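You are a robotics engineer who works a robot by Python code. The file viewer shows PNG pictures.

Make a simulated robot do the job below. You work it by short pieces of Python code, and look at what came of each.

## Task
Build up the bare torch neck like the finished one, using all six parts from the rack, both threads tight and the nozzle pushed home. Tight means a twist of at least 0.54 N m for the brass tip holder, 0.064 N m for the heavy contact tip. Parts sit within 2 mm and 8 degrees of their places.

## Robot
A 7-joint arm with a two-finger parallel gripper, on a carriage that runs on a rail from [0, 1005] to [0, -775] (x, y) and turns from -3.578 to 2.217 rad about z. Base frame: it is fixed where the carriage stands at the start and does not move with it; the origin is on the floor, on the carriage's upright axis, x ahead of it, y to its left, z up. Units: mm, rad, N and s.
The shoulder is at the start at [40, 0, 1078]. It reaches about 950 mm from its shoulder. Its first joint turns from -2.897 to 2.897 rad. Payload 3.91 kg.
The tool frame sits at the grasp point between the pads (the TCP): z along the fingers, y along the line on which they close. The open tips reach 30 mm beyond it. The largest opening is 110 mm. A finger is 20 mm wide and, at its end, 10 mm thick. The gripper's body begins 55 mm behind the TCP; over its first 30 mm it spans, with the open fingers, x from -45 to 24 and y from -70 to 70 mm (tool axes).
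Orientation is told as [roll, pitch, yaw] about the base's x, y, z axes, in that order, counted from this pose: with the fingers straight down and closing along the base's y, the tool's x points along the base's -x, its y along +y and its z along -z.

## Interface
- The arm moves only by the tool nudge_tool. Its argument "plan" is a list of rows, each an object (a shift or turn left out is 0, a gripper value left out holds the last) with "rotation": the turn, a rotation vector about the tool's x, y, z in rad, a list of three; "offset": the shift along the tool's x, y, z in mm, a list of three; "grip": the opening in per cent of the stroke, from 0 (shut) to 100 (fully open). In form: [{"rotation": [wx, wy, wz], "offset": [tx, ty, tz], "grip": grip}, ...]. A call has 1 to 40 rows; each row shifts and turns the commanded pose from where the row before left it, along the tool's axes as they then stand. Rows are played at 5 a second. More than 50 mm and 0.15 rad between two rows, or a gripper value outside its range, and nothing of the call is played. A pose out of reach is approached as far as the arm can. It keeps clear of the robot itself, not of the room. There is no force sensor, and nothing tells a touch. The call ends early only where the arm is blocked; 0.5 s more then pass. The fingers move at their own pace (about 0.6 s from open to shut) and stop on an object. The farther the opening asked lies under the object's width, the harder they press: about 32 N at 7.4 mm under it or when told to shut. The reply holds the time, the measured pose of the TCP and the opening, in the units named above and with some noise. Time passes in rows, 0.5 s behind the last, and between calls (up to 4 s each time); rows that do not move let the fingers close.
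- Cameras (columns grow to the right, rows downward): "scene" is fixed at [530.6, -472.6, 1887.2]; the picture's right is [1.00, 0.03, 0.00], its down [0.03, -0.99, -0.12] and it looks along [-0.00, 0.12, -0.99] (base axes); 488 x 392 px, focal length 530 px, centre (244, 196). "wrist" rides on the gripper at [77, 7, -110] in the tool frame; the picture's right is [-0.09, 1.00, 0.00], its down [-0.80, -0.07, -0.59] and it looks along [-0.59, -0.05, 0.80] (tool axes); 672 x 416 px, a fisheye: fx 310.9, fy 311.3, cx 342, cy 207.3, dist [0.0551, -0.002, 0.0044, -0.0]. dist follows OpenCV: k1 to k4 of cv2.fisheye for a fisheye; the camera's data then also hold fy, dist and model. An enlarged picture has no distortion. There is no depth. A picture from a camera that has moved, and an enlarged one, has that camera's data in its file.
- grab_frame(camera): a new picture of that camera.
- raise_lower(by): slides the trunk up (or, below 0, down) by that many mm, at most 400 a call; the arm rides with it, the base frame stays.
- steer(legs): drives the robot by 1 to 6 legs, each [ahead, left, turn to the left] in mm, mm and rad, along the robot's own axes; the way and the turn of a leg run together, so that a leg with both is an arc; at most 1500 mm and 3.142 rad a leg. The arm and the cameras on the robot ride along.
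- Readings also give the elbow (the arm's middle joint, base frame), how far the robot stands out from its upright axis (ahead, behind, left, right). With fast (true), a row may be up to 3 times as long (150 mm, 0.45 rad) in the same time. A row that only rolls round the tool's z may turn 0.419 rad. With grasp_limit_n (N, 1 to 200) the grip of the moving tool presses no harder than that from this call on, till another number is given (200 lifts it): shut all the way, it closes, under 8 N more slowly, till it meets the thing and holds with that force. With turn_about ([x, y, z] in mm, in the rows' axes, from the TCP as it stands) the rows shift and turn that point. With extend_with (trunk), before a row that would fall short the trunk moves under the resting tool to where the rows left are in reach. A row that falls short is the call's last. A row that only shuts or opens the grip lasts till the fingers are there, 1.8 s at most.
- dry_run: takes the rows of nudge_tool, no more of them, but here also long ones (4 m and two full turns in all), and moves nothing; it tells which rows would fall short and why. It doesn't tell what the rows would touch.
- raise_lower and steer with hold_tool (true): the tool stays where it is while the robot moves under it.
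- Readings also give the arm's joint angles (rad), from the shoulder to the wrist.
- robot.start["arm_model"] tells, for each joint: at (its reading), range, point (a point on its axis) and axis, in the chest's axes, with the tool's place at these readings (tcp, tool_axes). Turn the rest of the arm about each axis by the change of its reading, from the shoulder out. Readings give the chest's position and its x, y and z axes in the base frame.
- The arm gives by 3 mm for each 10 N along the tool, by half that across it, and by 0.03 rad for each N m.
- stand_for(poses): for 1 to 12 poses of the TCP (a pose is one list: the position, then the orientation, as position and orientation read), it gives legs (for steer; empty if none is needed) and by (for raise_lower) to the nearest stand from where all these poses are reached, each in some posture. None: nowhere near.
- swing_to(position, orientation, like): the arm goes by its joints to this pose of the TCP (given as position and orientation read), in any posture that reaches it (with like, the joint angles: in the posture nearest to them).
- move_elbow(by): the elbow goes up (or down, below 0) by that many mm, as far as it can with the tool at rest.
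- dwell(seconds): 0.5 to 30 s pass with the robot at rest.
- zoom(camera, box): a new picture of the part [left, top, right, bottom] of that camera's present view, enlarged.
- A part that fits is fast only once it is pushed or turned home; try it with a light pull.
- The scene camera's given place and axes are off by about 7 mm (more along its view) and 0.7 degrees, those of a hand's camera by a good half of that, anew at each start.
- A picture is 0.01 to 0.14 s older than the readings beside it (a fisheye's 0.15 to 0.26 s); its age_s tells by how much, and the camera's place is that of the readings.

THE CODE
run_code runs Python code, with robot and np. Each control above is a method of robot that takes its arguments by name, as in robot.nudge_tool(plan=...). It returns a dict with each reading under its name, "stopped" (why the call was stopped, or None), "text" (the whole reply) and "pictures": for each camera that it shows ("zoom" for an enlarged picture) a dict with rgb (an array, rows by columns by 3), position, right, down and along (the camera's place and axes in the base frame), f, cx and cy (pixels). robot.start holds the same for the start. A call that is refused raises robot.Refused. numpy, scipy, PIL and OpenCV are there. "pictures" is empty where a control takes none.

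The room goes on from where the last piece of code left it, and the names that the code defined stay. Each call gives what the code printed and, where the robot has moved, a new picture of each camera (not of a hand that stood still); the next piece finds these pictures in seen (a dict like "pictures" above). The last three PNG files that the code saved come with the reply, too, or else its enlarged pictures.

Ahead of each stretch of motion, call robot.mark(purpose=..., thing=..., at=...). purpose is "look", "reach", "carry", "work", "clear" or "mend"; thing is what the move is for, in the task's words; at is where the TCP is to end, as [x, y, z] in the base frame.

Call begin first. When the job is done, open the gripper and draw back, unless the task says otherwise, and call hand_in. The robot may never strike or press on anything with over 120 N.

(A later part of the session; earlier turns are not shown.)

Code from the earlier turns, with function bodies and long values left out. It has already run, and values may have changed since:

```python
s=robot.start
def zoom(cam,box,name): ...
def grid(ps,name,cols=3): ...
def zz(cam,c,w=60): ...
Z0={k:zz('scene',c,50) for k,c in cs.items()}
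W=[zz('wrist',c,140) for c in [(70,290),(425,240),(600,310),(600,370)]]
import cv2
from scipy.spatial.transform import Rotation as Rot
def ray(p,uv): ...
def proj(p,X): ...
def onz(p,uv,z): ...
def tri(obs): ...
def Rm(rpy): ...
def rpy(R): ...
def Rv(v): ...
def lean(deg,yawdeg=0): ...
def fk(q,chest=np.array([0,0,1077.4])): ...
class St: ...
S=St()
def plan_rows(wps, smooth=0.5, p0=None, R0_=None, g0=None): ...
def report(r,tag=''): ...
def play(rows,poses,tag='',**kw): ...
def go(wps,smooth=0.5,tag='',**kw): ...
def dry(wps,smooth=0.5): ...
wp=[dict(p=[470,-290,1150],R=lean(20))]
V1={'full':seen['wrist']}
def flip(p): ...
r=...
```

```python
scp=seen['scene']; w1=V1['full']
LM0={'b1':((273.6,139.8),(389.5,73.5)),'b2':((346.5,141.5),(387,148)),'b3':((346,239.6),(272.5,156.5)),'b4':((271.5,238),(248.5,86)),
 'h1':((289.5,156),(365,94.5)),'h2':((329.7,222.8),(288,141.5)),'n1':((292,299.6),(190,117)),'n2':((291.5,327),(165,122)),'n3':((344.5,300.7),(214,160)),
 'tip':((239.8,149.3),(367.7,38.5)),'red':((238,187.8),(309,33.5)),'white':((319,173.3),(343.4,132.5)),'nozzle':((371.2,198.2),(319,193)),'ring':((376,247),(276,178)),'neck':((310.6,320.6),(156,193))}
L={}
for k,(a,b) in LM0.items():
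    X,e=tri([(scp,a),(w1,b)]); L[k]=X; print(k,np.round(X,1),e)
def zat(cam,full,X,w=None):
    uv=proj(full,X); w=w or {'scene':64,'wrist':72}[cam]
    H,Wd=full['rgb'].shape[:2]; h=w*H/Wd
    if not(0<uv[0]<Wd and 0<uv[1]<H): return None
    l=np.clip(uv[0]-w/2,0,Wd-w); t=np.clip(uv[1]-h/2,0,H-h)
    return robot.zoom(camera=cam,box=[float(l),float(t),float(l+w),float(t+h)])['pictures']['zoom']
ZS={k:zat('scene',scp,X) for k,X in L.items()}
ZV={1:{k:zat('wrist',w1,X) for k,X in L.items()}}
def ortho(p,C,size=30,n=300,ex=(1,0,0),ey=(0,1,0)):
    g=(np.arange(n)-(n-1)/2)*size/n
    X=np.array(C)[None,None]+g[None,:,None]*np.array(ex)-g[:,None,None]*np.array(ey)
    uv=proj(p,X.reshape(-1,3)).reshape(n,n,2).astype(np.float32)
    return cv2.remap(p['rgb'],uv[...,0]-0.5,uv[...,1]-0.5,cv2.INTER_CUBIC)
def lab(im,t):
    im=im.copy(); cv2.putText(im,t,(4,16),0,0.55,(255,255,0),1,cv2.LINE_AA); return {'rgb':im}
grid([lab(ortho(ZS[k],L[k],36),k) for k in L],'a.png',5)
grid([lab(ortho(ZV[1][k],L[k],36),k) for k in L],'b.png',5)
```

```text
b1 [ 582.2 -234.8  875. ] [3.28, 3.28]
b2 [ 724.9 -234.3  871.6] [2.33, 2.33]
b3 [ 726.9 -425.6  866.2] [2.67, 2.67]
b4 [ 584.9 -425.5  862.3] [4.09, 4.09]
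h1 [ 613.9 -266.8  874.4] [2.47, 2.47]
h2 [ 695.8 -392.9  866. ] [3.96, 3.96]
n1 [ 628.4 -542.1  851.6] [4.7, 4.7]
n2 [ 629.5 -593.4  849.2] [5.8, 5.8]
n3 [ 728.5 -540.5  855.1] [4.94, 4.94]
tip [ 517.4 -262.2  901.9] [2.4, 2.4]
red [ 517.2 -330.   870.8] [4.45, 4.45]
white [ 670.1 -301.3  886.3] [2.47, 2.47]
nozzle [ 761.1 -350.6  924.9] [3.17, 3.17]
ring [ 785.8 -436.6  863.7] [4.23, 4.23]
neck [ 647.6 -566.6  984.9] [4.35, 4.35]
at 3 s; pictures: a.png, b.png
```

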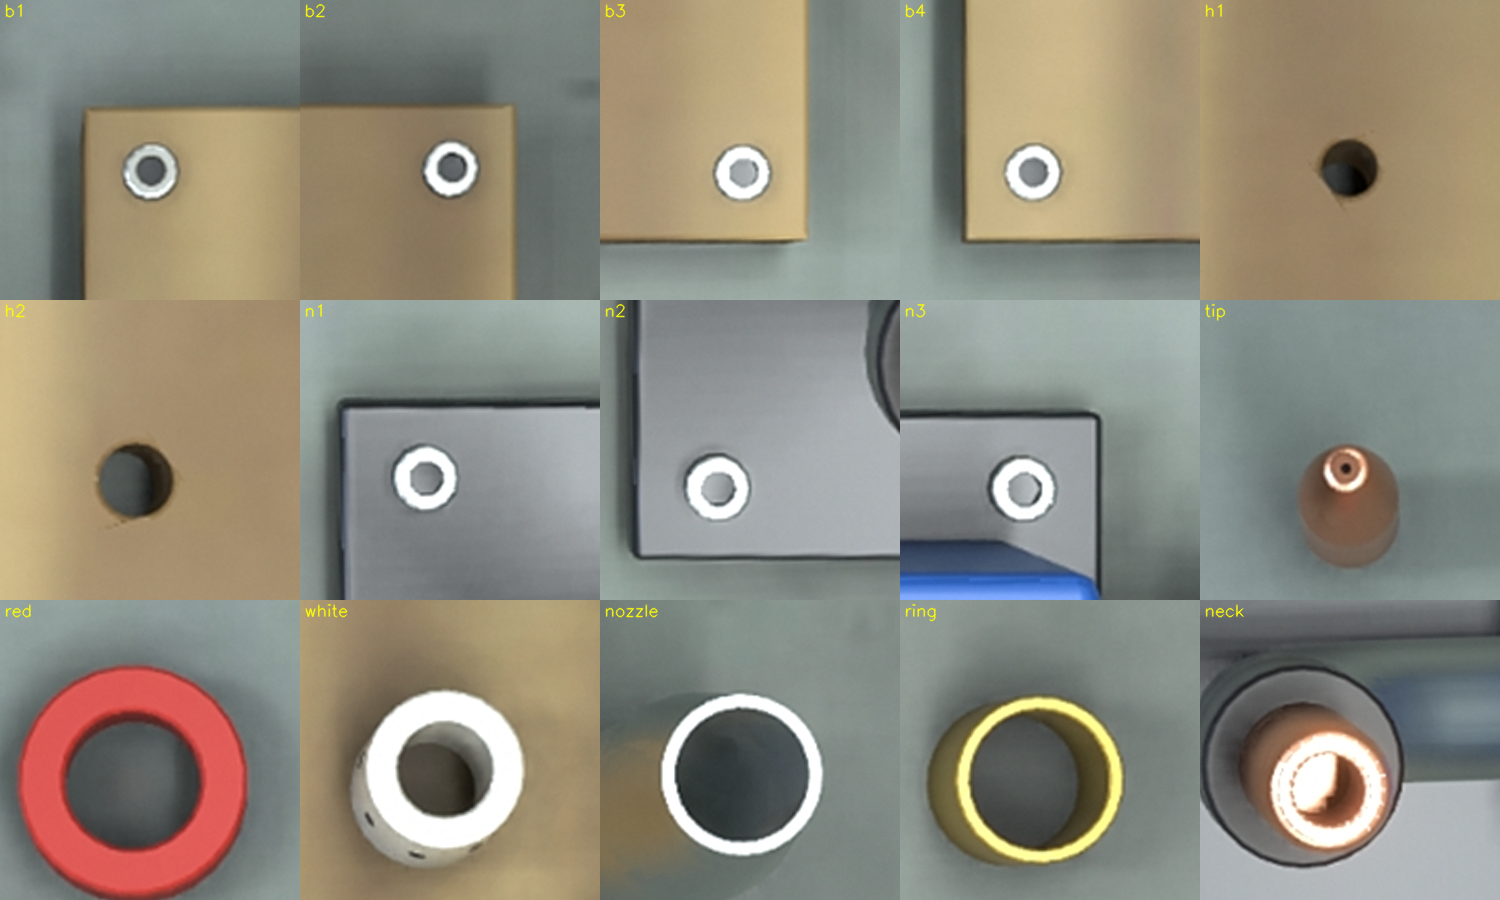

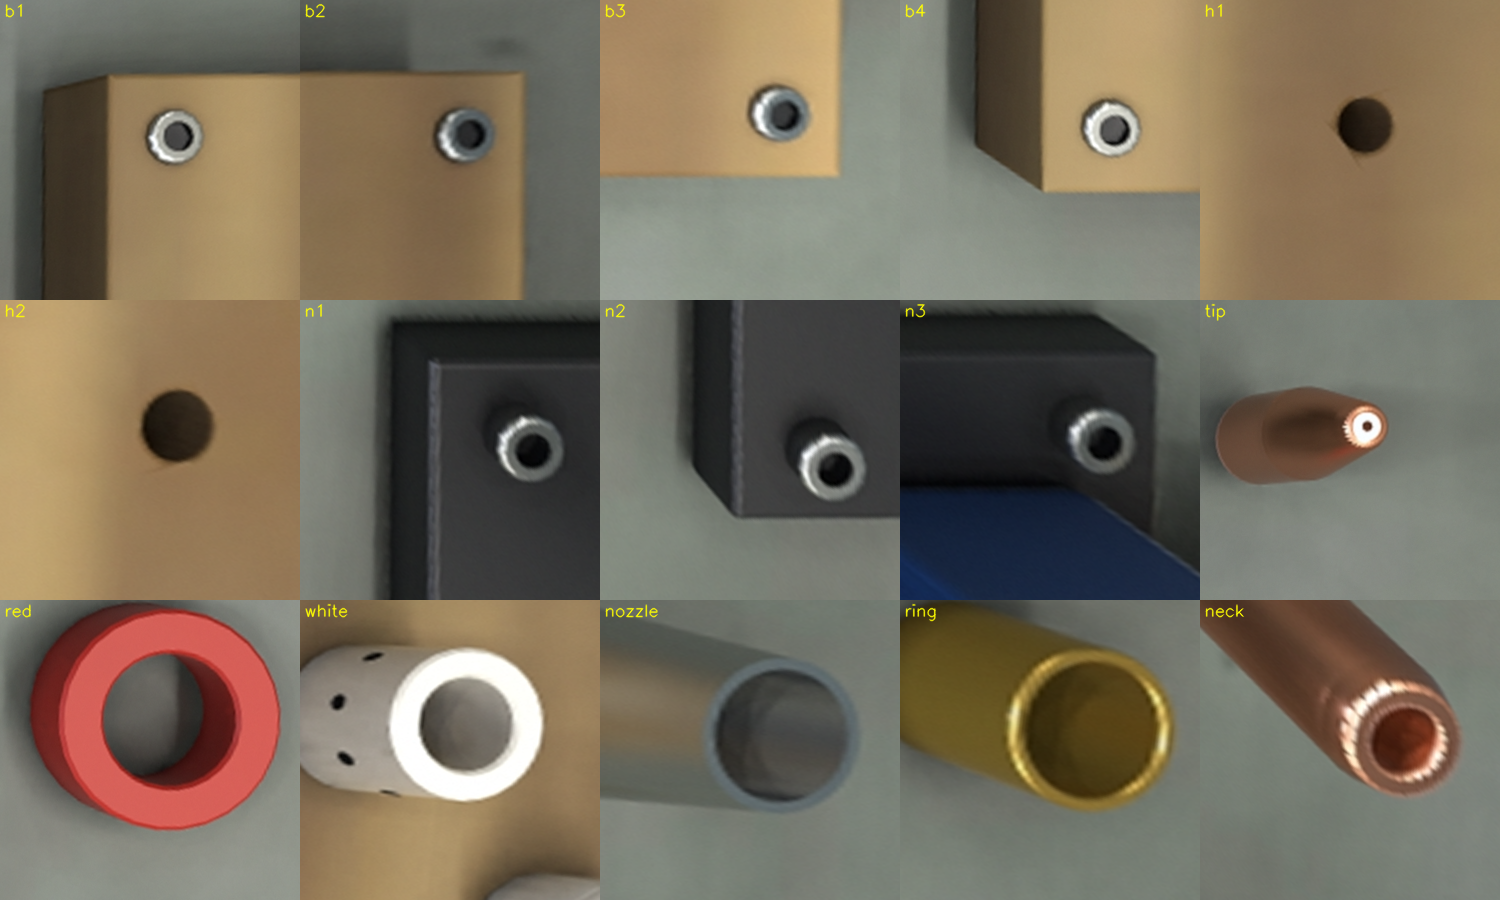

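```python
OBS=[]  # (view, name, dir in camera axes)
VIEW={}
def camR(p): 
    M=np.array([p['right'],p['down'],p['along']]).T
    U,_,Vt=np.linalg.svd(M); return U@Vt
def addview(v,p): VIEW[v]=(np.array(p['position'],float),camR(p))
def addobs(v,name,X):
    o,R=VIEW[v]; d=R.T@(np.array(X)-o); OBS.append((v,name,d/np.linalg.norm(d)))
def o2w(C,uv,size=36,n=300): return np.array(C)+np.array([(uv[0]-(n-1)/2),-(uv[1]-(n-1)/2),0])*size/n
addview('S',scp); addview(1,w1); addview(0,s['pictures']['wrist'])
ps=dict(b1=(150,171),b2=(151,168),b3=(142,172),b4=(133,172),h1=(149,168),h2=(135,181),n1=(126,178),n2=(117,188),n3=(123,189),tip=(146,168),red=(133,181),white=(145,169),nozzle=(142,174),ring=(140,180),neck=(129,190))
p1=dict(b1=(177,136),b2=(169,134),b3=(184,115),b4=(213,130),h1=(165,125),h2=(178,126),n1=(232,150),n2=(234,168),n3=(203,142),tip=(167,126),red=(170,120),white=(167,124),nozzle=(182,134),ring=(191,129),neck=(204,139))
for k in ps: addobs('S',k,o2w(L[k],ps[k])); addobs(1,k,o2w(L[k],p1[k]))
READ={0:s,1:S.last}
L1={k:v.copy() for k,v in L.items()}
robot.mark(purpose='look',thing='finished torch neck',at=[470,-740,1150])
r=robot.steer(legs=[[0,-450,0]])
print(r['text'])
S.p=S.p+np.array([0,r['robot x, y, heading'][1]+2.1,0]); report(r)
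```

```text
t: 5.7
position: [471.7, -738.5, 1150.3]
orientation: [-0.002, -0.346, -0.001]
width: 109.9
joint angles: [0.353, 0.218, -0.375, 1.745, 0.37, 0.953, -0.887]
elbow: [145.1, -504.9, 1441.1]
trunk travel left (down, up): [-523.0, 67.0]
robot x, y, heading: [-1.2, -448.9, 0.001]
stands out: [494.0, 209.0, 1665.0, 535.0]
chest position: [0.2, -449.0, 1077.3]
chest axes: [[1.0, 0.0, 0.0], [0.0, 1.0, -0.0001], [0.0, 0.0001, 1.0]]
 t 5.7 pos [471.7, -738.5, 1150.3] rpy [-0.002, -0.346, -0.001] w 109.9 | err [ 1.7 -1.7  0.3] [-0.0019  0.0031 -0.0017] | q [0.353, 0.218, -0.375, 1.745, 0.37, 0.953, -0.887] stopped None
at 6 s; pictures: scene, wrist
```

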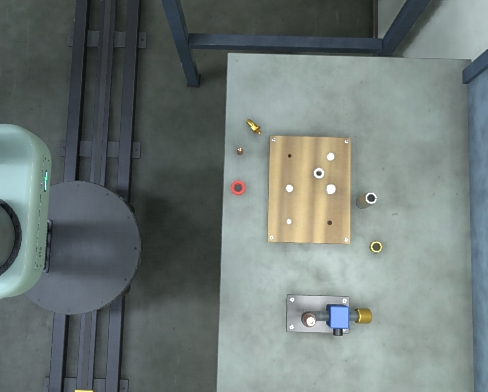

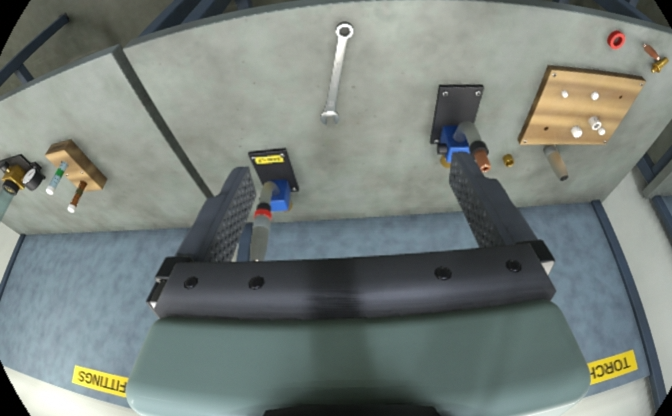

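```python
w2=seen['wrist']; addview(2,w2); READ[2]=S.last
S.p=np.array([470,-738.9,1150.])
ZV[2]={k:zat('wrist',w2,X,56) for k,X in L.items()}
V2={k:zz('wrist',c,w) for k,c,w in [('fin',(265,220),100),('wrench',(338,72),120),('wr_ring',(344,32),50),('wr_open',(329,115),50),('neck',(470,145),80),('holder',(655,62),32)]}
grid([lab(ortho(ZV[2][k],L[k],36),k) for k in L],'a.png',5)
grid([flip(V2[k]) for k in ['fin','wrench','neck','wr_ring','wr_open','holder']],'b.png',3)
```

```text
at 6 s; pictures: a.png
```

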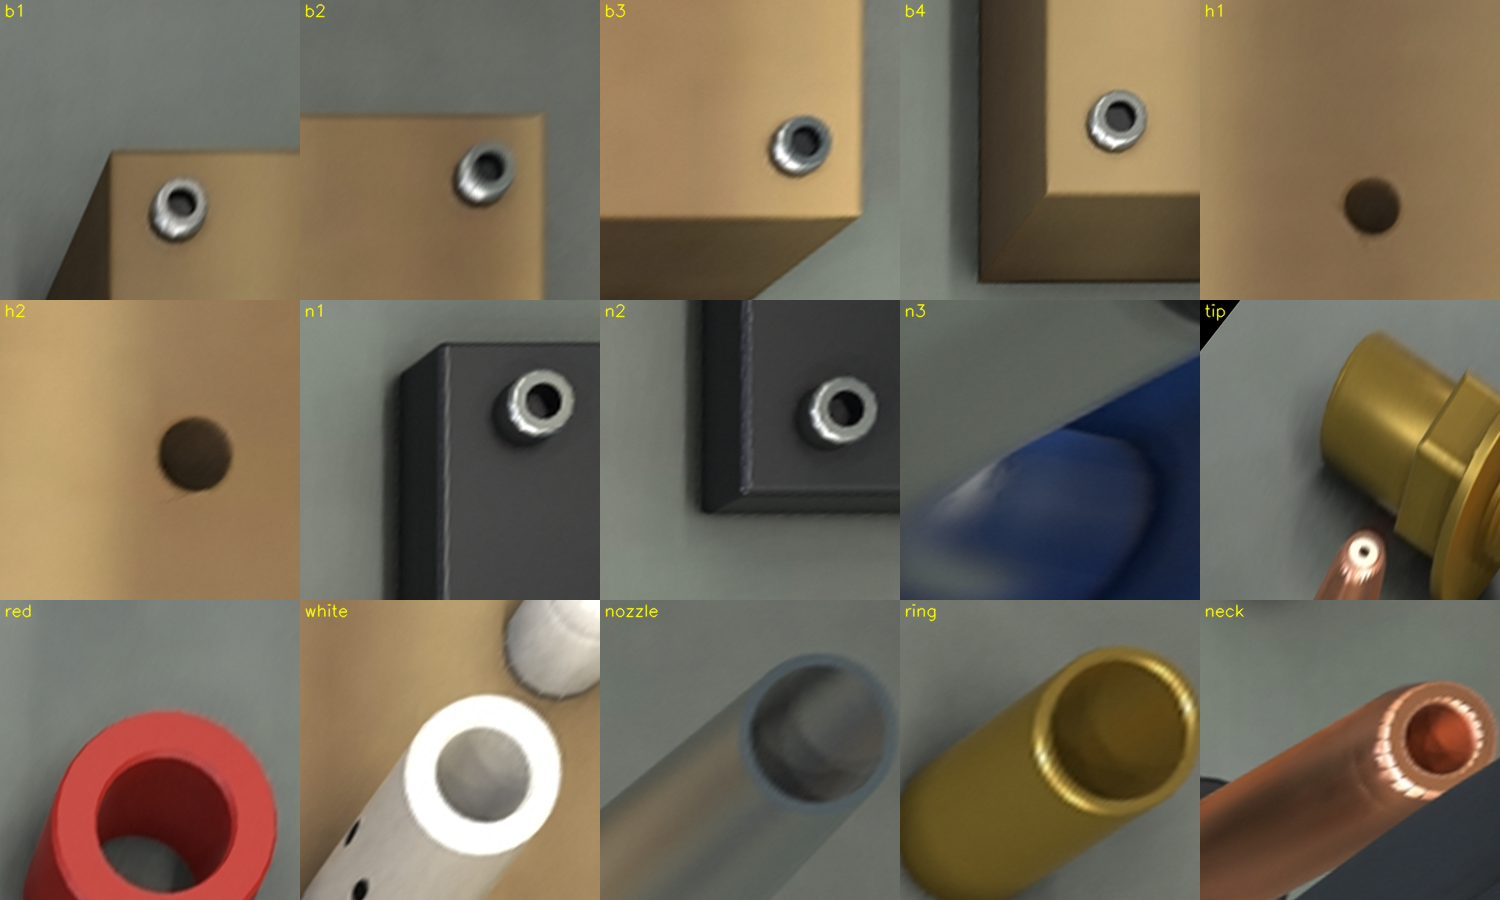

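View /workdir/runs/start0/b.png

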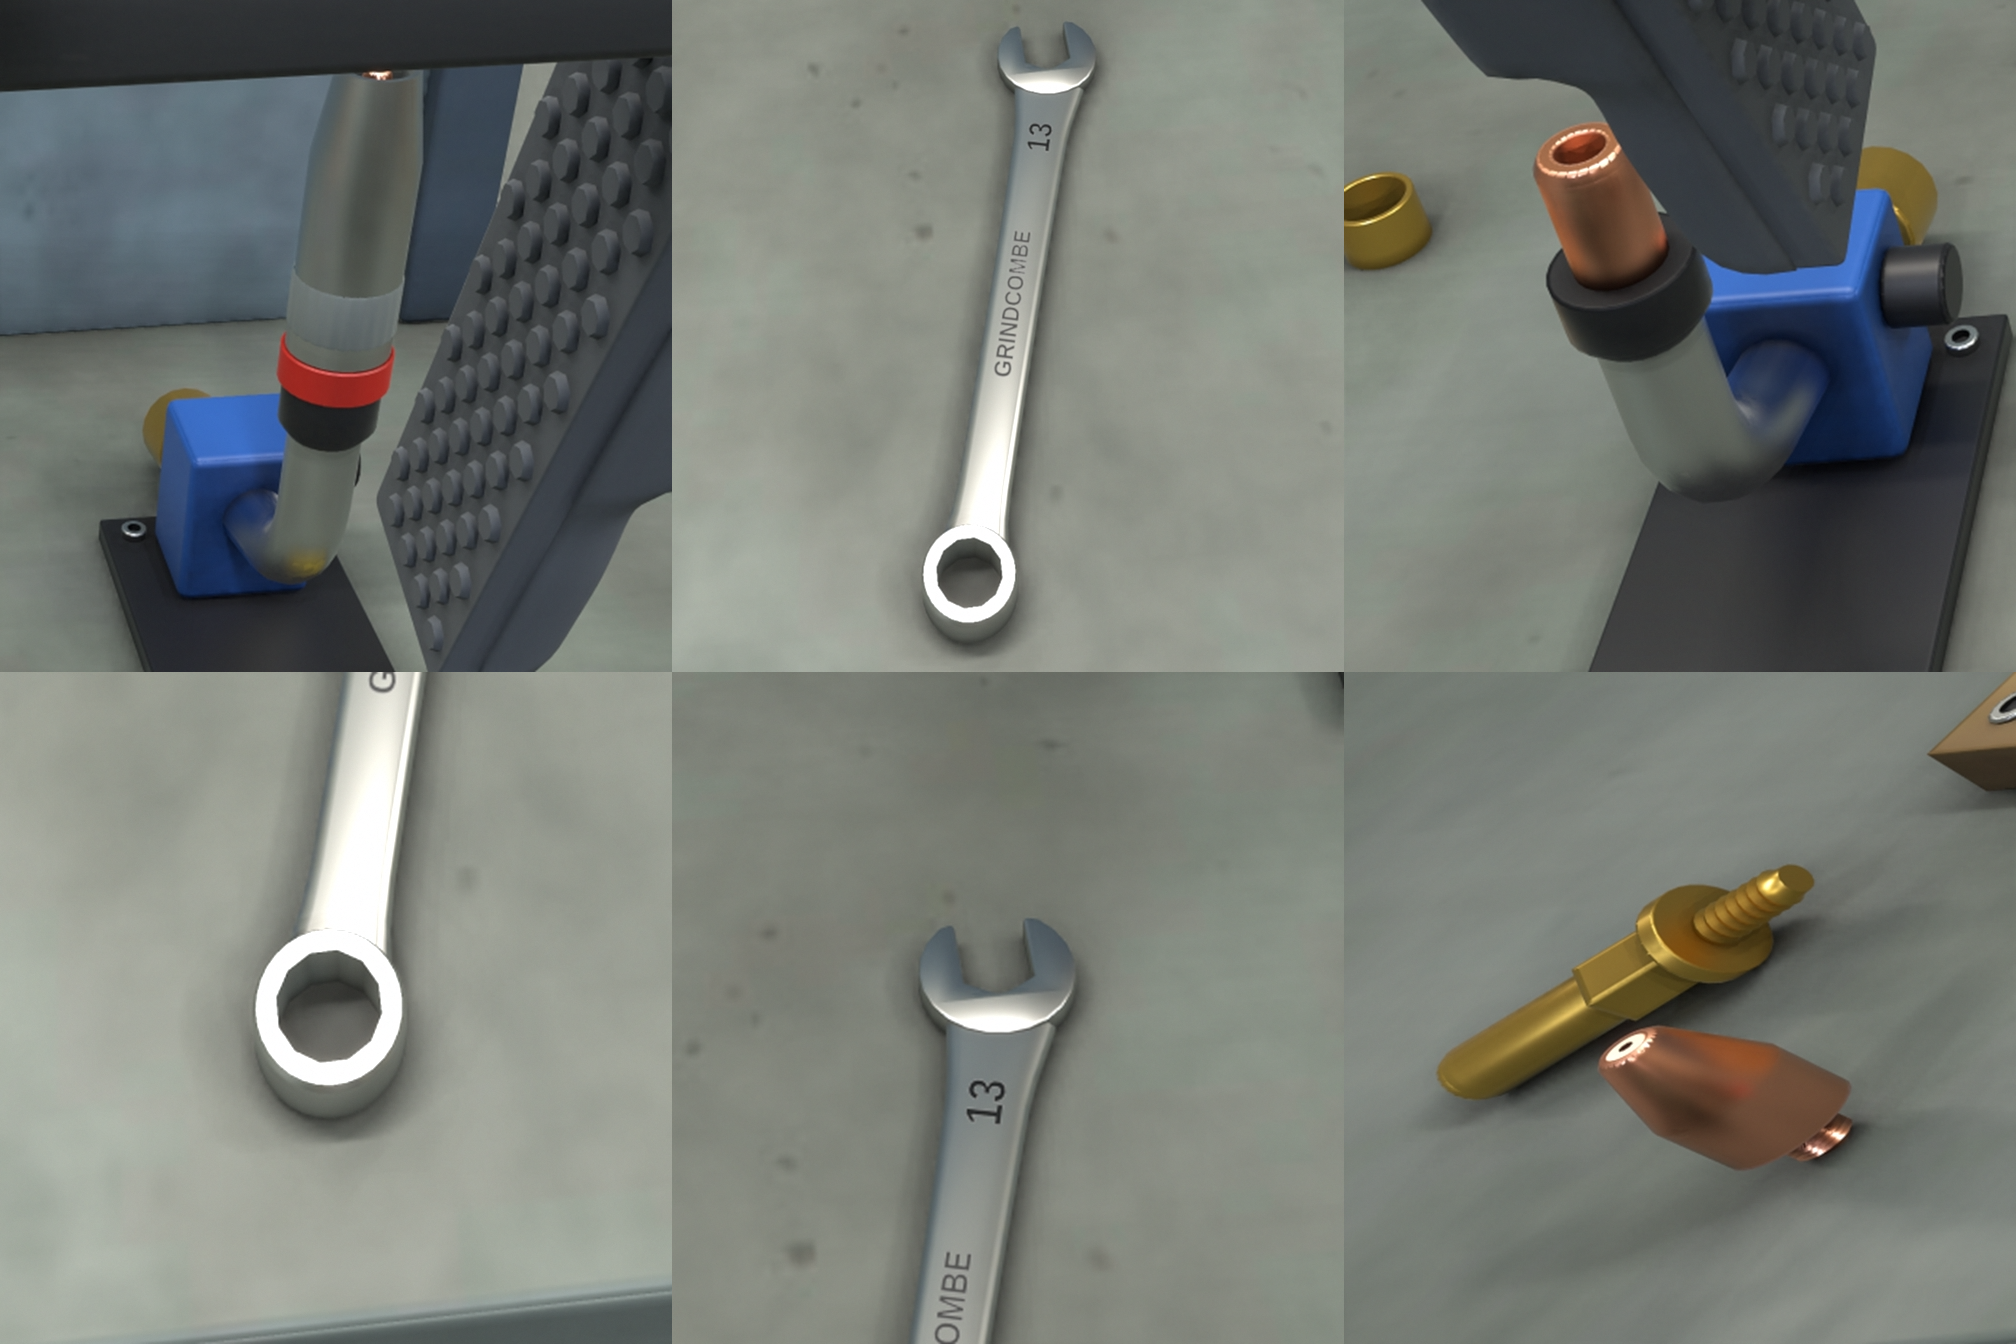

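```python
from scipy.optimize import least_squares
p2=dict(b1=(181,203),b2=(189,168),b3=(206,141),b4=(221,116),h1=(172,206),h2=(195,154),n1=(243,101),n2=(246,108),tip=(164,252),red=(166,223),white=(183,174),nozzle=(219,133),ring=(219,130),neck=(240,137))
for k in p2: addobs(2,k,o2w(L[k],p2[k]))
addobs(0,'red',onz(W[1],(184,311),860)); addobs(0,'tip',onz(W[1],(341,347),890))
for v in (0,1,2):
    R=Rm(READ[v]['orientation']); o,Rc=VIEW[v]
    print(v,np.round(R.T@(o-READ[v]['position']),2),np.round(Rot.from_matrix(R.T@Rc).as_rotvec(),4))
CAL={}
def BA(verbose=True,sp=0.4,sr=0.0012,extra=None):
    names=sorted({n for _,n,_ in OBS}); views=[v for v in VIEW if v!='S' and any(o[0]==v for o in OBS)]
    x0=np.concatenate([np.zeros(12+6*len(views))]+[L[n] for n in names])
    def unpack(x):
        cams={}
        o,R=VIEW['S']; cams['S']=(o+R@x[6:9],R@Rv(x[9:12]))
        for i,v in enumerate(views):
            o,R=VIEW[v]; e=x[12+6*i:18+6*i]
            cams[v]=(o+R@x[0:3]+e[:3],Rv(e[3:])@R@Rv(x[3:6]))
        X={n:x[12+6*len(views)+3*j:][:3] for j,n in enumerate(names)}
        return cams,X
    def res(x):
        cams,X=unpack(x); out=[]
        for v,n,d in OBS:
            o,R=cams[v]; e=np.cross(X[n]-o,R@d); dist=np.linalg.norm(X[n]-o)
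            out+=list(e/(0.08+dist*0.00015))
        out+=list(x[0:3]/2.5)+list(x[3:6]/0.005)+list(x[6:9]/6)+list(x[9:12]/0.009)
        for i in range(len(views)):
            e=x[12+6*i:18+6*i]; out+=list(e[:3]/sp)+list(e[3:]/sr)
        for grp in (['b1','b2','b3','b4'],['h1','h2'],['n1','n2','n3']):
            z=np.array([X[n][2] for n in grp]); out+=list((z-z.mean())/0.05)
        if extra: out+=extra(x,cams,X)
        return np.array(out)
    sol=least_squares(res,x0,x_scale='jac',loss='soft_l1',f_scale=2)
    cams,X=unpack(sol.x); CAL.update(he=sol.x[:6],sc=sol.x[6:12],cams=cams,X=X)
    cov=np.linalg.inv(sol.jac.T@sol.jac); sd=np.sqrt(np.diag(cov))
    if verbose:
        print('cost',sol.cost,'he',np.round(sol.x[:6],4),'sd',np.round(sd[:6],4),'scene',np.round(sol.x[6:12],4))
        for i,v in enumerate(views): print(' view',v,np.round(sol.x[12+6*i:18+6*i],4))
        for j,n in enumerate(names):
            print(n,np.round(X[n],2),np.round(sd[12+6*len(views)+3*j:][:3],2),[(v,round(float(np.linalg.norm(np.cross(X[n]-cams[v][0],cams[v][1]@d))),2)) for v,m,d in OBS if m==n])
    return X
X=BA()
FZ=[zz('wrist',c,110) for c in [(232,205),(478,195)]]
grid(FZ,'a.png',2)
```

```text
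0 [  76.2    6.8 -108.7] [-0.4836 -0.5256  1.5969]
1 [  79.12    6.77 -109.19] [-0.4806 -0.5296  1.5985]
2 [  78.89    6.67 -109.98] [-0.4829 -0.527   1.5973]
cost 21.343840212294463 he [-4.5640e-01  1.3698e+00 -7.2518e+00 -3.7000e-03 -9.9000e-03 -7.9000e-03] sd [2.3439e+00 2.3681e+00 3.5344e+00 1.6000e-03 1.3000e-03 1.3000e-03] scene [ 6.4035e+00 -1.6325e+00 -1.7594e+00 -3.0000e-03 -3.0000e-04  1.1000e-03]
 view 1 [-3.141e-01  1.071e-01  1.305e-01  1.000e-04  1.800e-03  5.000e-04]
 view 0 [ 0.3171  0.0547  0.08   -0.     -0.0028  0.0004]
 view 2 [-2.730e-02 -1.715e-01 -2.255e-01 -4.000e-04  2.000e-04 -1.100e-03]
b1 [ 589.04 -236.55  866.3 ] [3.47 2.48 2.94] [('S', 0.06), (1, 0.02), (2, 0.04)]
b2 [ 732.59 -236.77  866.3 ] [3.6  2.53 2.94] [('S', 0.07), (1, 0.01), (2, 0.05)]
b3 [ 732.5  -429.96  866.31] [3.61 2.45 2.93] [('S', 0.14), (1, 0.05), (2, 0.04)]
b4 [ 588.9  -429.75  866.3 ] [3.48 2.42 2.93] [('S', 0.08), (1, 0.14), (2, 0.1)]
h1 [ 620.95 -268.49  865.21] [3.5  2.47 2.94] [('S', 0.05), (1, 0.01), (2, 0.06)]
h2 [ 700.61 -398.07  865.22] [3.57 2.45 2.94] [('S', 0.08), (1, 0.07), (2, 0.03)]
n1 [ 630.72 -546.46  862.02] [3.55 2.42 2.95] [('S', 0.06), (1, 0.03), (2, 0.04)]
n2 [ 630.65 -598.27  862.02] [3.56 2.42 2.95] [('S', 0.08), (1, 0.03), (2, 0.01)]
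n3 [ 730.42 -546.66  862.02] [3.64 2.45 2.95] [('S', 0.09), (1, 0.07)]
neck [ 650.62 -572.12  991.59] [3.47 2.4  2.84] [('S', 0.06), (1, 0.04), (2, 0.04)]
nozzle [ 766.54 -355.06  926.03] [3.56 2.47 2.89] [('S', 0.07), (1, 0.03), (2, 0.06)]
red [ 521.24 -333.68  860.66] [3.45 2.43 2.94] [('S', 0.02), (1, 0.13), (2, 0.2), (0, 0.56)]
ring [ 790.38 -442.04  866.54] [3.65 2.47 2.95] [('S', 0.09), (1, 0.04), (2, 0.05)]
tip [ 523.01 -262.79  889.17] [3.44 2.44 2.93] [('S', 0.04), (1, 0.08), (2, 0.18), (0, 0.4)]
white [ 676.67 -304.11  881.26] [3.53 2.47 2.93] [('S', 0.05), (1, 0.02), (2, 0.04)]
at 6 s; pictures: a.png
```

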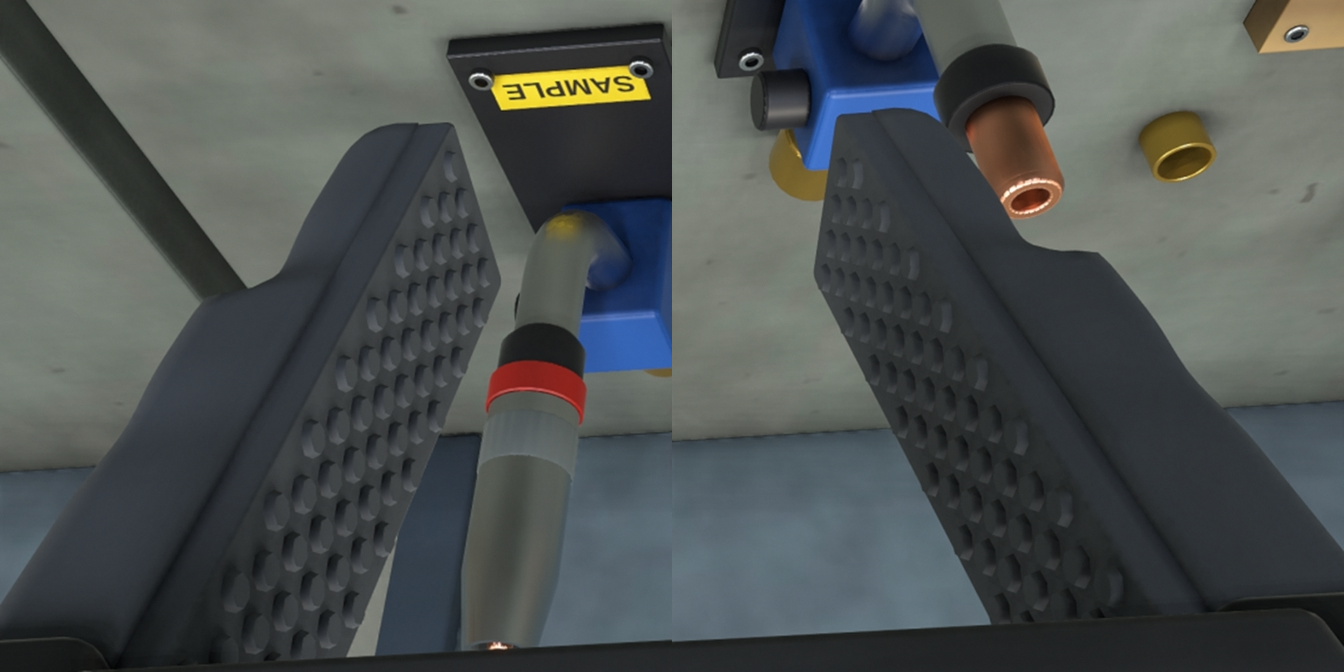

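```python
def cdir(p,uv):
    o,d=ray(p,uv); return camR(p).T@d
Rn=Rv([-0.4825,-0.5274,1.5976]); cn=np.array([77.3,6.8,-109.7])
print(np.round(Rn,3))
FC=[zz('wrist',c,40) for c in [(247,170),(254,192),(455,155),(451,180)]]
def mk(p,sc=1):
    im=p['rgb'].copy()
    im=np.clip(255*(im/255.)**0.7,0,255).astype(np.uint8)
    for t in range(0,672,100):
        cv2.line(im,(t,0),(t,8),(255,255,0),1); cv2.line(im,(0,t),(8,t),(255,255,0),1)
    return {'rgb':im}
grid([mk(p) for p in FC],'a.png',2)
for p,uv,y in [(FZ[0],(453,124),-55),(FZ[0],(500,281),-55),(FZ[1],(166,115),55),(FZ[1],(142,277),55)]:
    for Rc,c in [(Rn,cn),(Rn@Rv(CAL['he'][3:]),cn)]:
        d=Rc@cdir(p,uv); print(np.round(c+d*(y-c[1])/d[1],1),np.round(c+d*(30-c[2])/d[2],1),end=' | ')
    print()
```

```text
[[-0.089 -0.8   -0.593]
 [ 0.996 -0.071 -0.053]
 [-0.    -0.595  0.803]]
[ -3.4 -55.   46. ] [  4.9 -48.6  30. ] | [ -1.3 -55.   40.2] [  4.  -50.8  30. ] | 
[-23.1 -55.   45.6] [-13.  -48.8  30. ] | [-20.5 -55.   39.8] [-14.1 -50.9  30. ] | 
[ 7.5 55.  23.7] [ 4.2 57.3 30. ] | [ 4.6 55.  29. ] [ 4.1 55.4 30. ] | 
[-10.3  55.   23.8] [-14.3  57.2  30. ] | [-13.8  55.   29.1] [-14.4  55.3  30. ] |
at 6 s; pictures: a.png
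```

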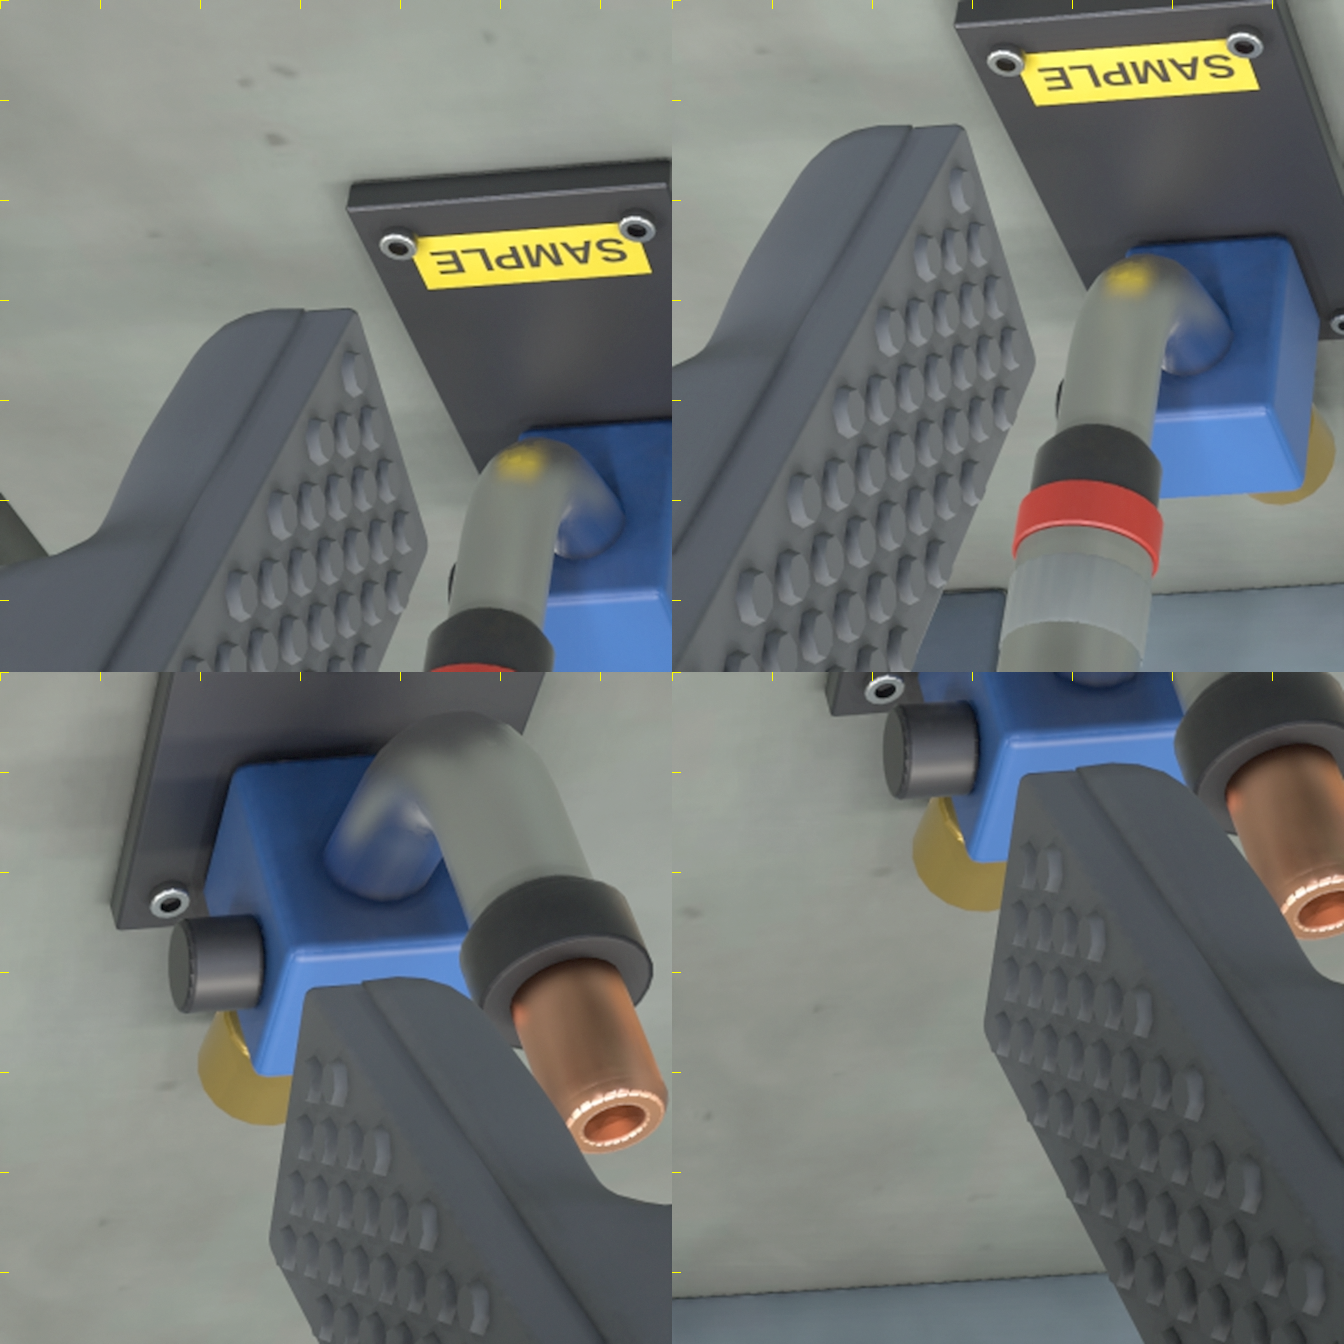

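```python
FING=[(cdir(FC[0],(355,311)),1,-1),(cdir(FC[1],(363,360)),-1,-1),(cdir(FC[2],(307,318)),1,1),(cdir(FC[3],(312,354)),-1,1)]
def extra(x,cams,X):
    c=cn+Rn@x[:3]; R=Rn@Rv(x[3:6]); P=[]
    for d,sx,sy in FING:
        d=R@d; P.append(c+d*(30-c[2])/d[2])
    P=np.array(P)
    return [(P[0,0]+P[1,0])/2/0.3,(P[2,0]+P[3,0])/2/0.3,(P[0,1]+55.2)/0.3,(P[1,1]+55.2)/0.3,(P[2,1]-55.2)/0.3,(P[3,1]-55.2)/0.3]
X=BA(sp=0.7,sr=0.002,extra=extra)
def he_tool(): return cn+Rn@CAL['he'][:3], Rn@Rv(CAL['he'][3:])
c,R=he_tool(); print(c)
for d,sx,sy in FING:
    d=R@d; print(np.round(c+d*(30-c[2])/d[2],2))
L.update({k:v.copy() for k,v in X.items()})
def fix(p,v):
    q=dict(p); o,R=CAL['cams'][v]; q['position']=o; q['right'],q['down'],q['along']=R.T; return q
def side(p,C,size=60,n=600):
    # picture on the upright plane through C that faces the camera
    h=np.array(C)-p['position']; h[2]=0; h/=np.linalg.norm(h); ex=np.cross(h,[0,0,1])
    im=ortho(p,C,size,n,ex,(0,0,1))
    return ruler(im,size,n,C[2])
def ruler(im,size,n,z0=0,step=5):
    im=np.ascontiguousarray(im)
    for z in np.arange(np.ceil((z0-size/2)/step)*step,z0+size/2,step):
        v=int(round((n-1)/2-(z-z0)*n/size)); cv2.line(im,(0,v),(14,v),(255,255,0),1); cv2.putText(im,'%d'%z,(16,v+4),0,0.38,(255,255,0),1,cv2.LINE_AA)
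        cv2.line(im,(n//2-3,v),(n//2+3,v),(0,255,255),1)
    for x in np.arange(-np.floor(size/2/step)*step,size/2,step):
        u=int(round((n-1)/2+x*n/size)); cv2.line(im,(u,n-12),(u,n),(255,255,0),1)
    return {'rgb':im}
grid([side(fix(V2['neck'],2),L['neck']-[0,0,20]),side(fix(V1['neck'],1),L['neck']-[0,0,20]),side(fix(V2['holder'],2),L['tip']-[0,0,20]),
      side(fix(V1['nozzle'],1),L['nozzle']-[0,0,40],100),side(fix(V1['ring'],1),L['ring']-[0,0,10]),side(fix(V1['white'],1),L['white']-[0,0,10])],'a.png',3)
```

```text
cost 20.58205959574981 he [-2.8217e+00 -2.9217e+00 -9.2249e+00 -2.5000e-03 -9.6000e-03 -7.8000e-03] sd [0.3762 0.3396 0.4713 0.0017 0.0019 0.0017] scene [ 3.0348e+00  4.8720e-01 -3.0500e-01 -2.7000e-03 -1.3000e-03  1.2000e-03]
 view 1 [-4.415e-01  3.510e-01  4.637e-01  3.000e-04  1.800e-03  4.000e-04]
 view 0 [ 0.5942  0.0667 -0.1545 -0.0009 -0.0025  0.0011]
 view 2 [-1.674e-01 -4.187e-01 -2.965e-01 -5.000e-04 -3.000e-04 -1.300e-03]
b1 [ 584.73 -237.93  863.15] [1.19 1.02 1.23] [('S', 0.05), (1, 0.01), (2, 0.08)]
b2 [ 728.42 -238.17  863.15] [1.52 1.19 1.23] [('S', 0.05), (1, 0.01), (2, 0.07)]
b3 [ 728.3  -431.63  863.15] [1.44 0.9  1.23] [('S', 0.12), (1, 0.02), (2, 0.05)]
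b4 [ 584.56 -431.44  863.15] [1.09 0.73 1.23] [('S', 0.05), (1, 0.12), (2, 0.12)]
h1 [ 616.68 -269.92  862.06] [1.23 0.99 1.24] [('S', 0.03), (1, 0.03), (2, 0.05)]
h2 [ 696.38 -399.71  862.06] [1.36 0.89 1.24] [('S', 0.07), (1, 0.06), (2, 0.04)]
n1 [ 626.41 -548.29  858.84] [1.22 0.74 1.26] [('S', 0.05), (1, 0.01), (2, 0.03)]
n2 [ 626.34 -600.17  858.84] [1.24 0.76 1.26] [('S', 0.07), (1, 0.02), (2, 0.02)]
n3 [ 726.19 -548.45  858.84] [1.47 0.87 1.27] [('S', 0.05), (1, 0.04)]
neck [ 646.46 -574.03  988.57] [1.15 0.74 0.95] [('S', 0.03), (1, 0.01), (2, 0.01)]
nozzle [ 762.48 -356.64  922.88] [1.46 1.01 1.12] [('S', 0.05), (1, 0.02), (2, 0.05)]
red [ 516.8  -335.25  857.63] [1.02 0.78 1.22] [('S', 0.02), (1, 0.11), (2, 0.19), (0, 0.5)]
ring [ 786.29 -443.71  863.26] [1.59 0.98 1.29] [('S', 0.08), (1, 0.03), (2, 0.05)]
tip [ 518.6  -264.23  886.17] [1.05 0.89 1.18] [('S', 0.03), (1, 0.09), (2, 0.2), (0, 0.45)]
white [ 672.46 -305.62  878.13] [1.32 0.98 1.21] [('S', 0.05), (1, 0.02), (2, 0.05)]
[  85.35966592    4.68616524 -115.37187411]
[  9.27 -55.18  30.  ]
[ -9.38 -55.15  30.  ]
[ 9.28 55.22 30.  ]
[-9.32 55.14 30.  ]
at 6 s; pictures: a.png
```

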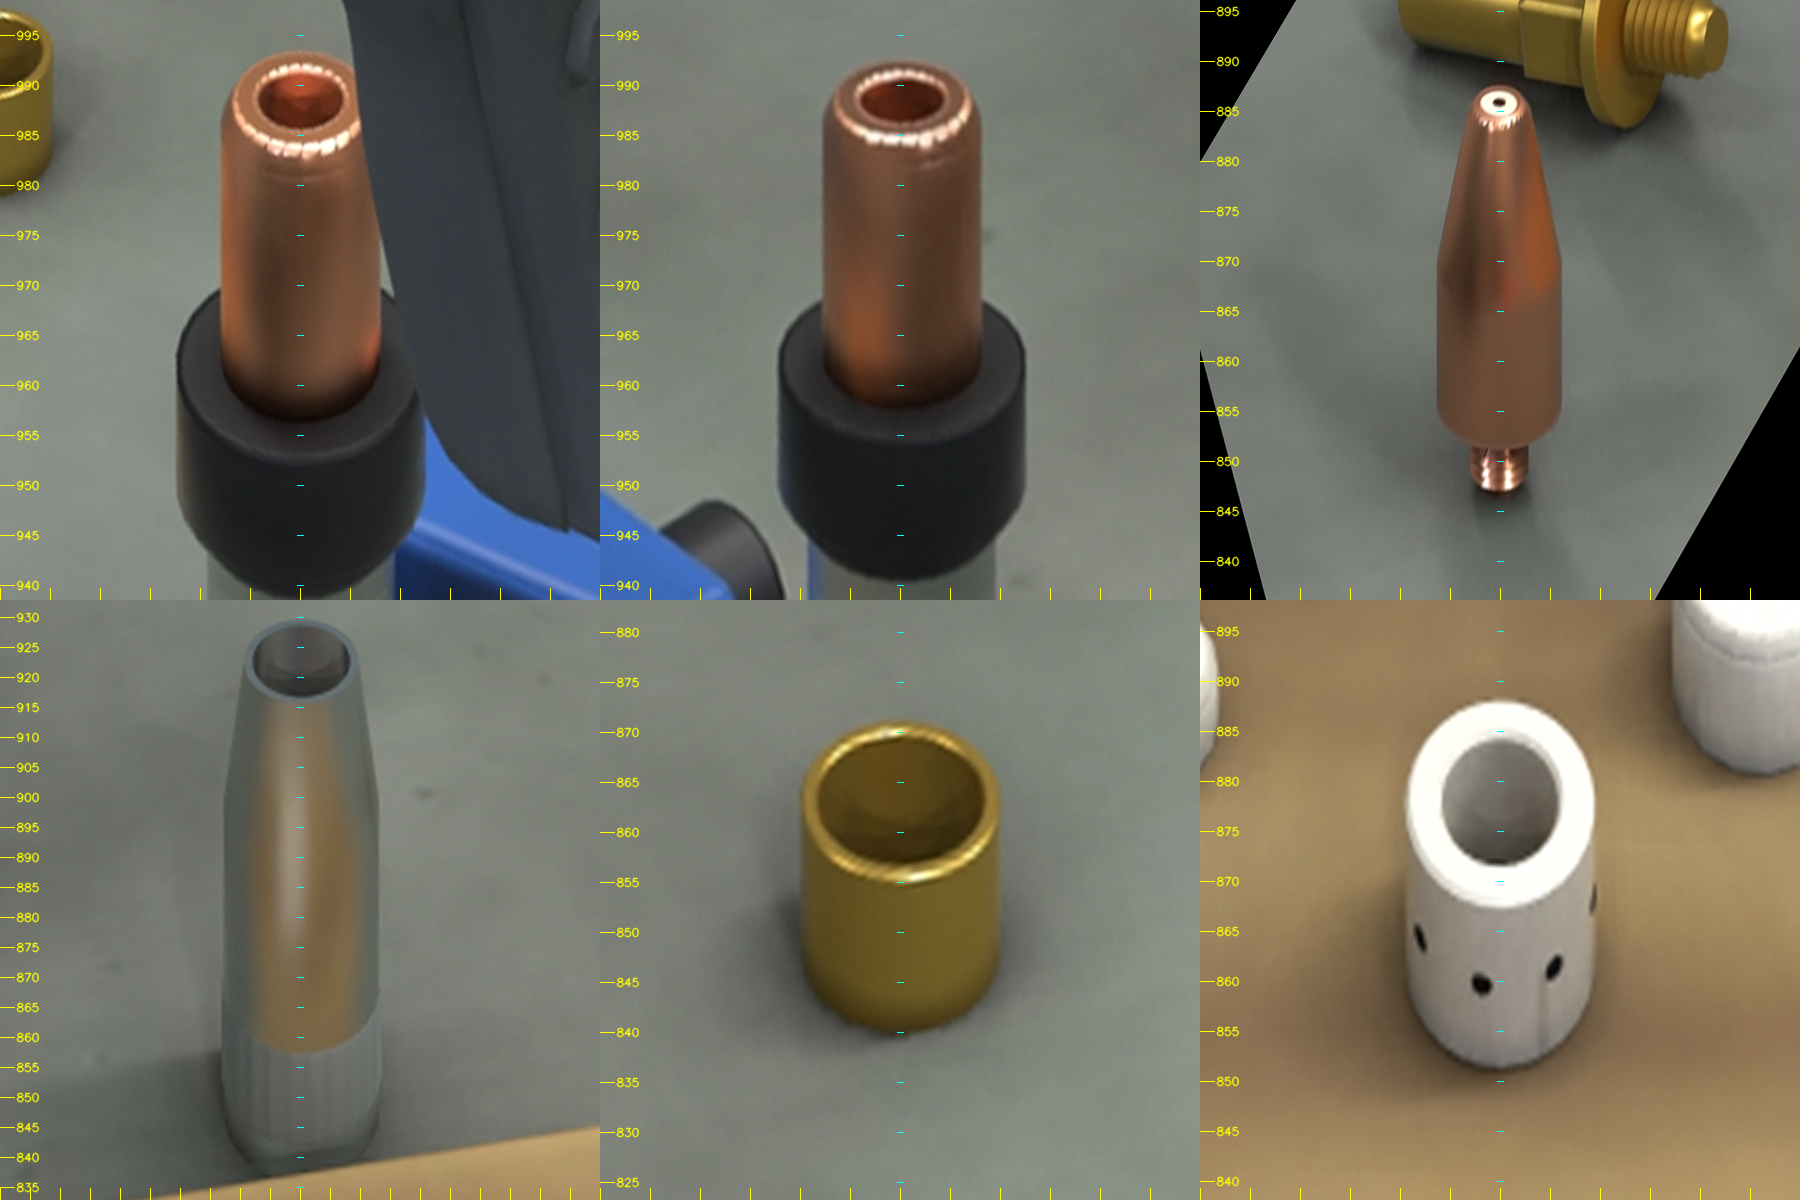

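```python
def ortho_lab(p,C,size=60,n=600,ex=(1,0,0),ey=(0,1,0),gam=1):
    im=np.ascontiguousarray(ortho(p,C,size,n,ex,ey))
    if gam!=1: im=np.clip(255*(im/255.)**gam,0,255).astype(np.uint8)
    st=5 if size<=100 else 20
    for x in np.arange(-np.floor(size/2/st)*st,size/2,st):
        u=int(round((n-1)/2+x*n/size)); cv2.line(im,(u,n-10),(u,n),(255,255,0),1); cv2.putText(im,'%d'%x,(u-8,n-13),0,0.36,(255,255,0),1,cv2.LINE_AA)
        v=int(round((n-1)/2-x*n/size)); cv2.line(im,(0,v),(10,v),(255,255,0),1); cv2.putText(im,'%d'%x,(12,v+4),0,0.36,(255,255,0),1,cv2.LINE_AA)
    cv2.drawMarker(im,(n//2,n//2),(0,255,255),cv2.MARKER_CROSS,8,1)
    return {'rgb':im}
hs=fix(Z0['holder'],'S'); h1=fix(V1['holder'],1); h2=fix(V2['holder'],2); h0=fix(W[1],0)
Xe=tri([(hs,(187,134)),(h1,(671-(1594-1344),671-415))]); Xt=tri([(hs,(303,261)),(h1,(671-(1797-1344),671-196)),(h2,(671-(1795-1344),671-(881-672)))])
print(Xe,Xt)
ax=Xt[0]-Xe[0]; print(np.linalg.norm(ax),np.degrees(np.arctan2(ax[1],ax[0])),np.degrees(np.arcsin(ax[2]/np.linalg.norm(ax))))
a=ax/np.linalg.norm(ax); Cm=(Xt[0]+Xe[0])/2
def axview(p,C,a,size=60,n=600):
    d=C-p['position']; e=np.cross(a,d); e/=np.linalg.norm(e); return ortho_lab(p,C,size,n,a,e)
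grid([axview(p,Cm,a) for p in (hs,h1,h2)]+[ortho_lab(fix(ZS['red'],'S'),L['red'],40),ortho_lab(fix(V2['wr_ring'],2),onz(fix(w2,2),(344,31),856),40),ortho_lab(fix(V2['wrench'],2),onz(fix(w2,2),(338,72),853),200)],'a.png',3)
print(onz(fix(w2,2),(344,31),856),onz(fix(w2,2),(338,72),853))
```

```text
(array([ 532.96115552, -198.48775333,  852.10497594]), [0.04, 0.04]) (array([ 557.34000559, -226.17556305,  858.90941157]), [0.13, 0.48, 0.42])
37.51324408642937 -48.63639219203666 10.450591405086136
[ 521.16751748 -740.80711735  856.        ] [ 582.96797516 -754.29048494  853.        ]
at 6 s; pictures: a.png
```

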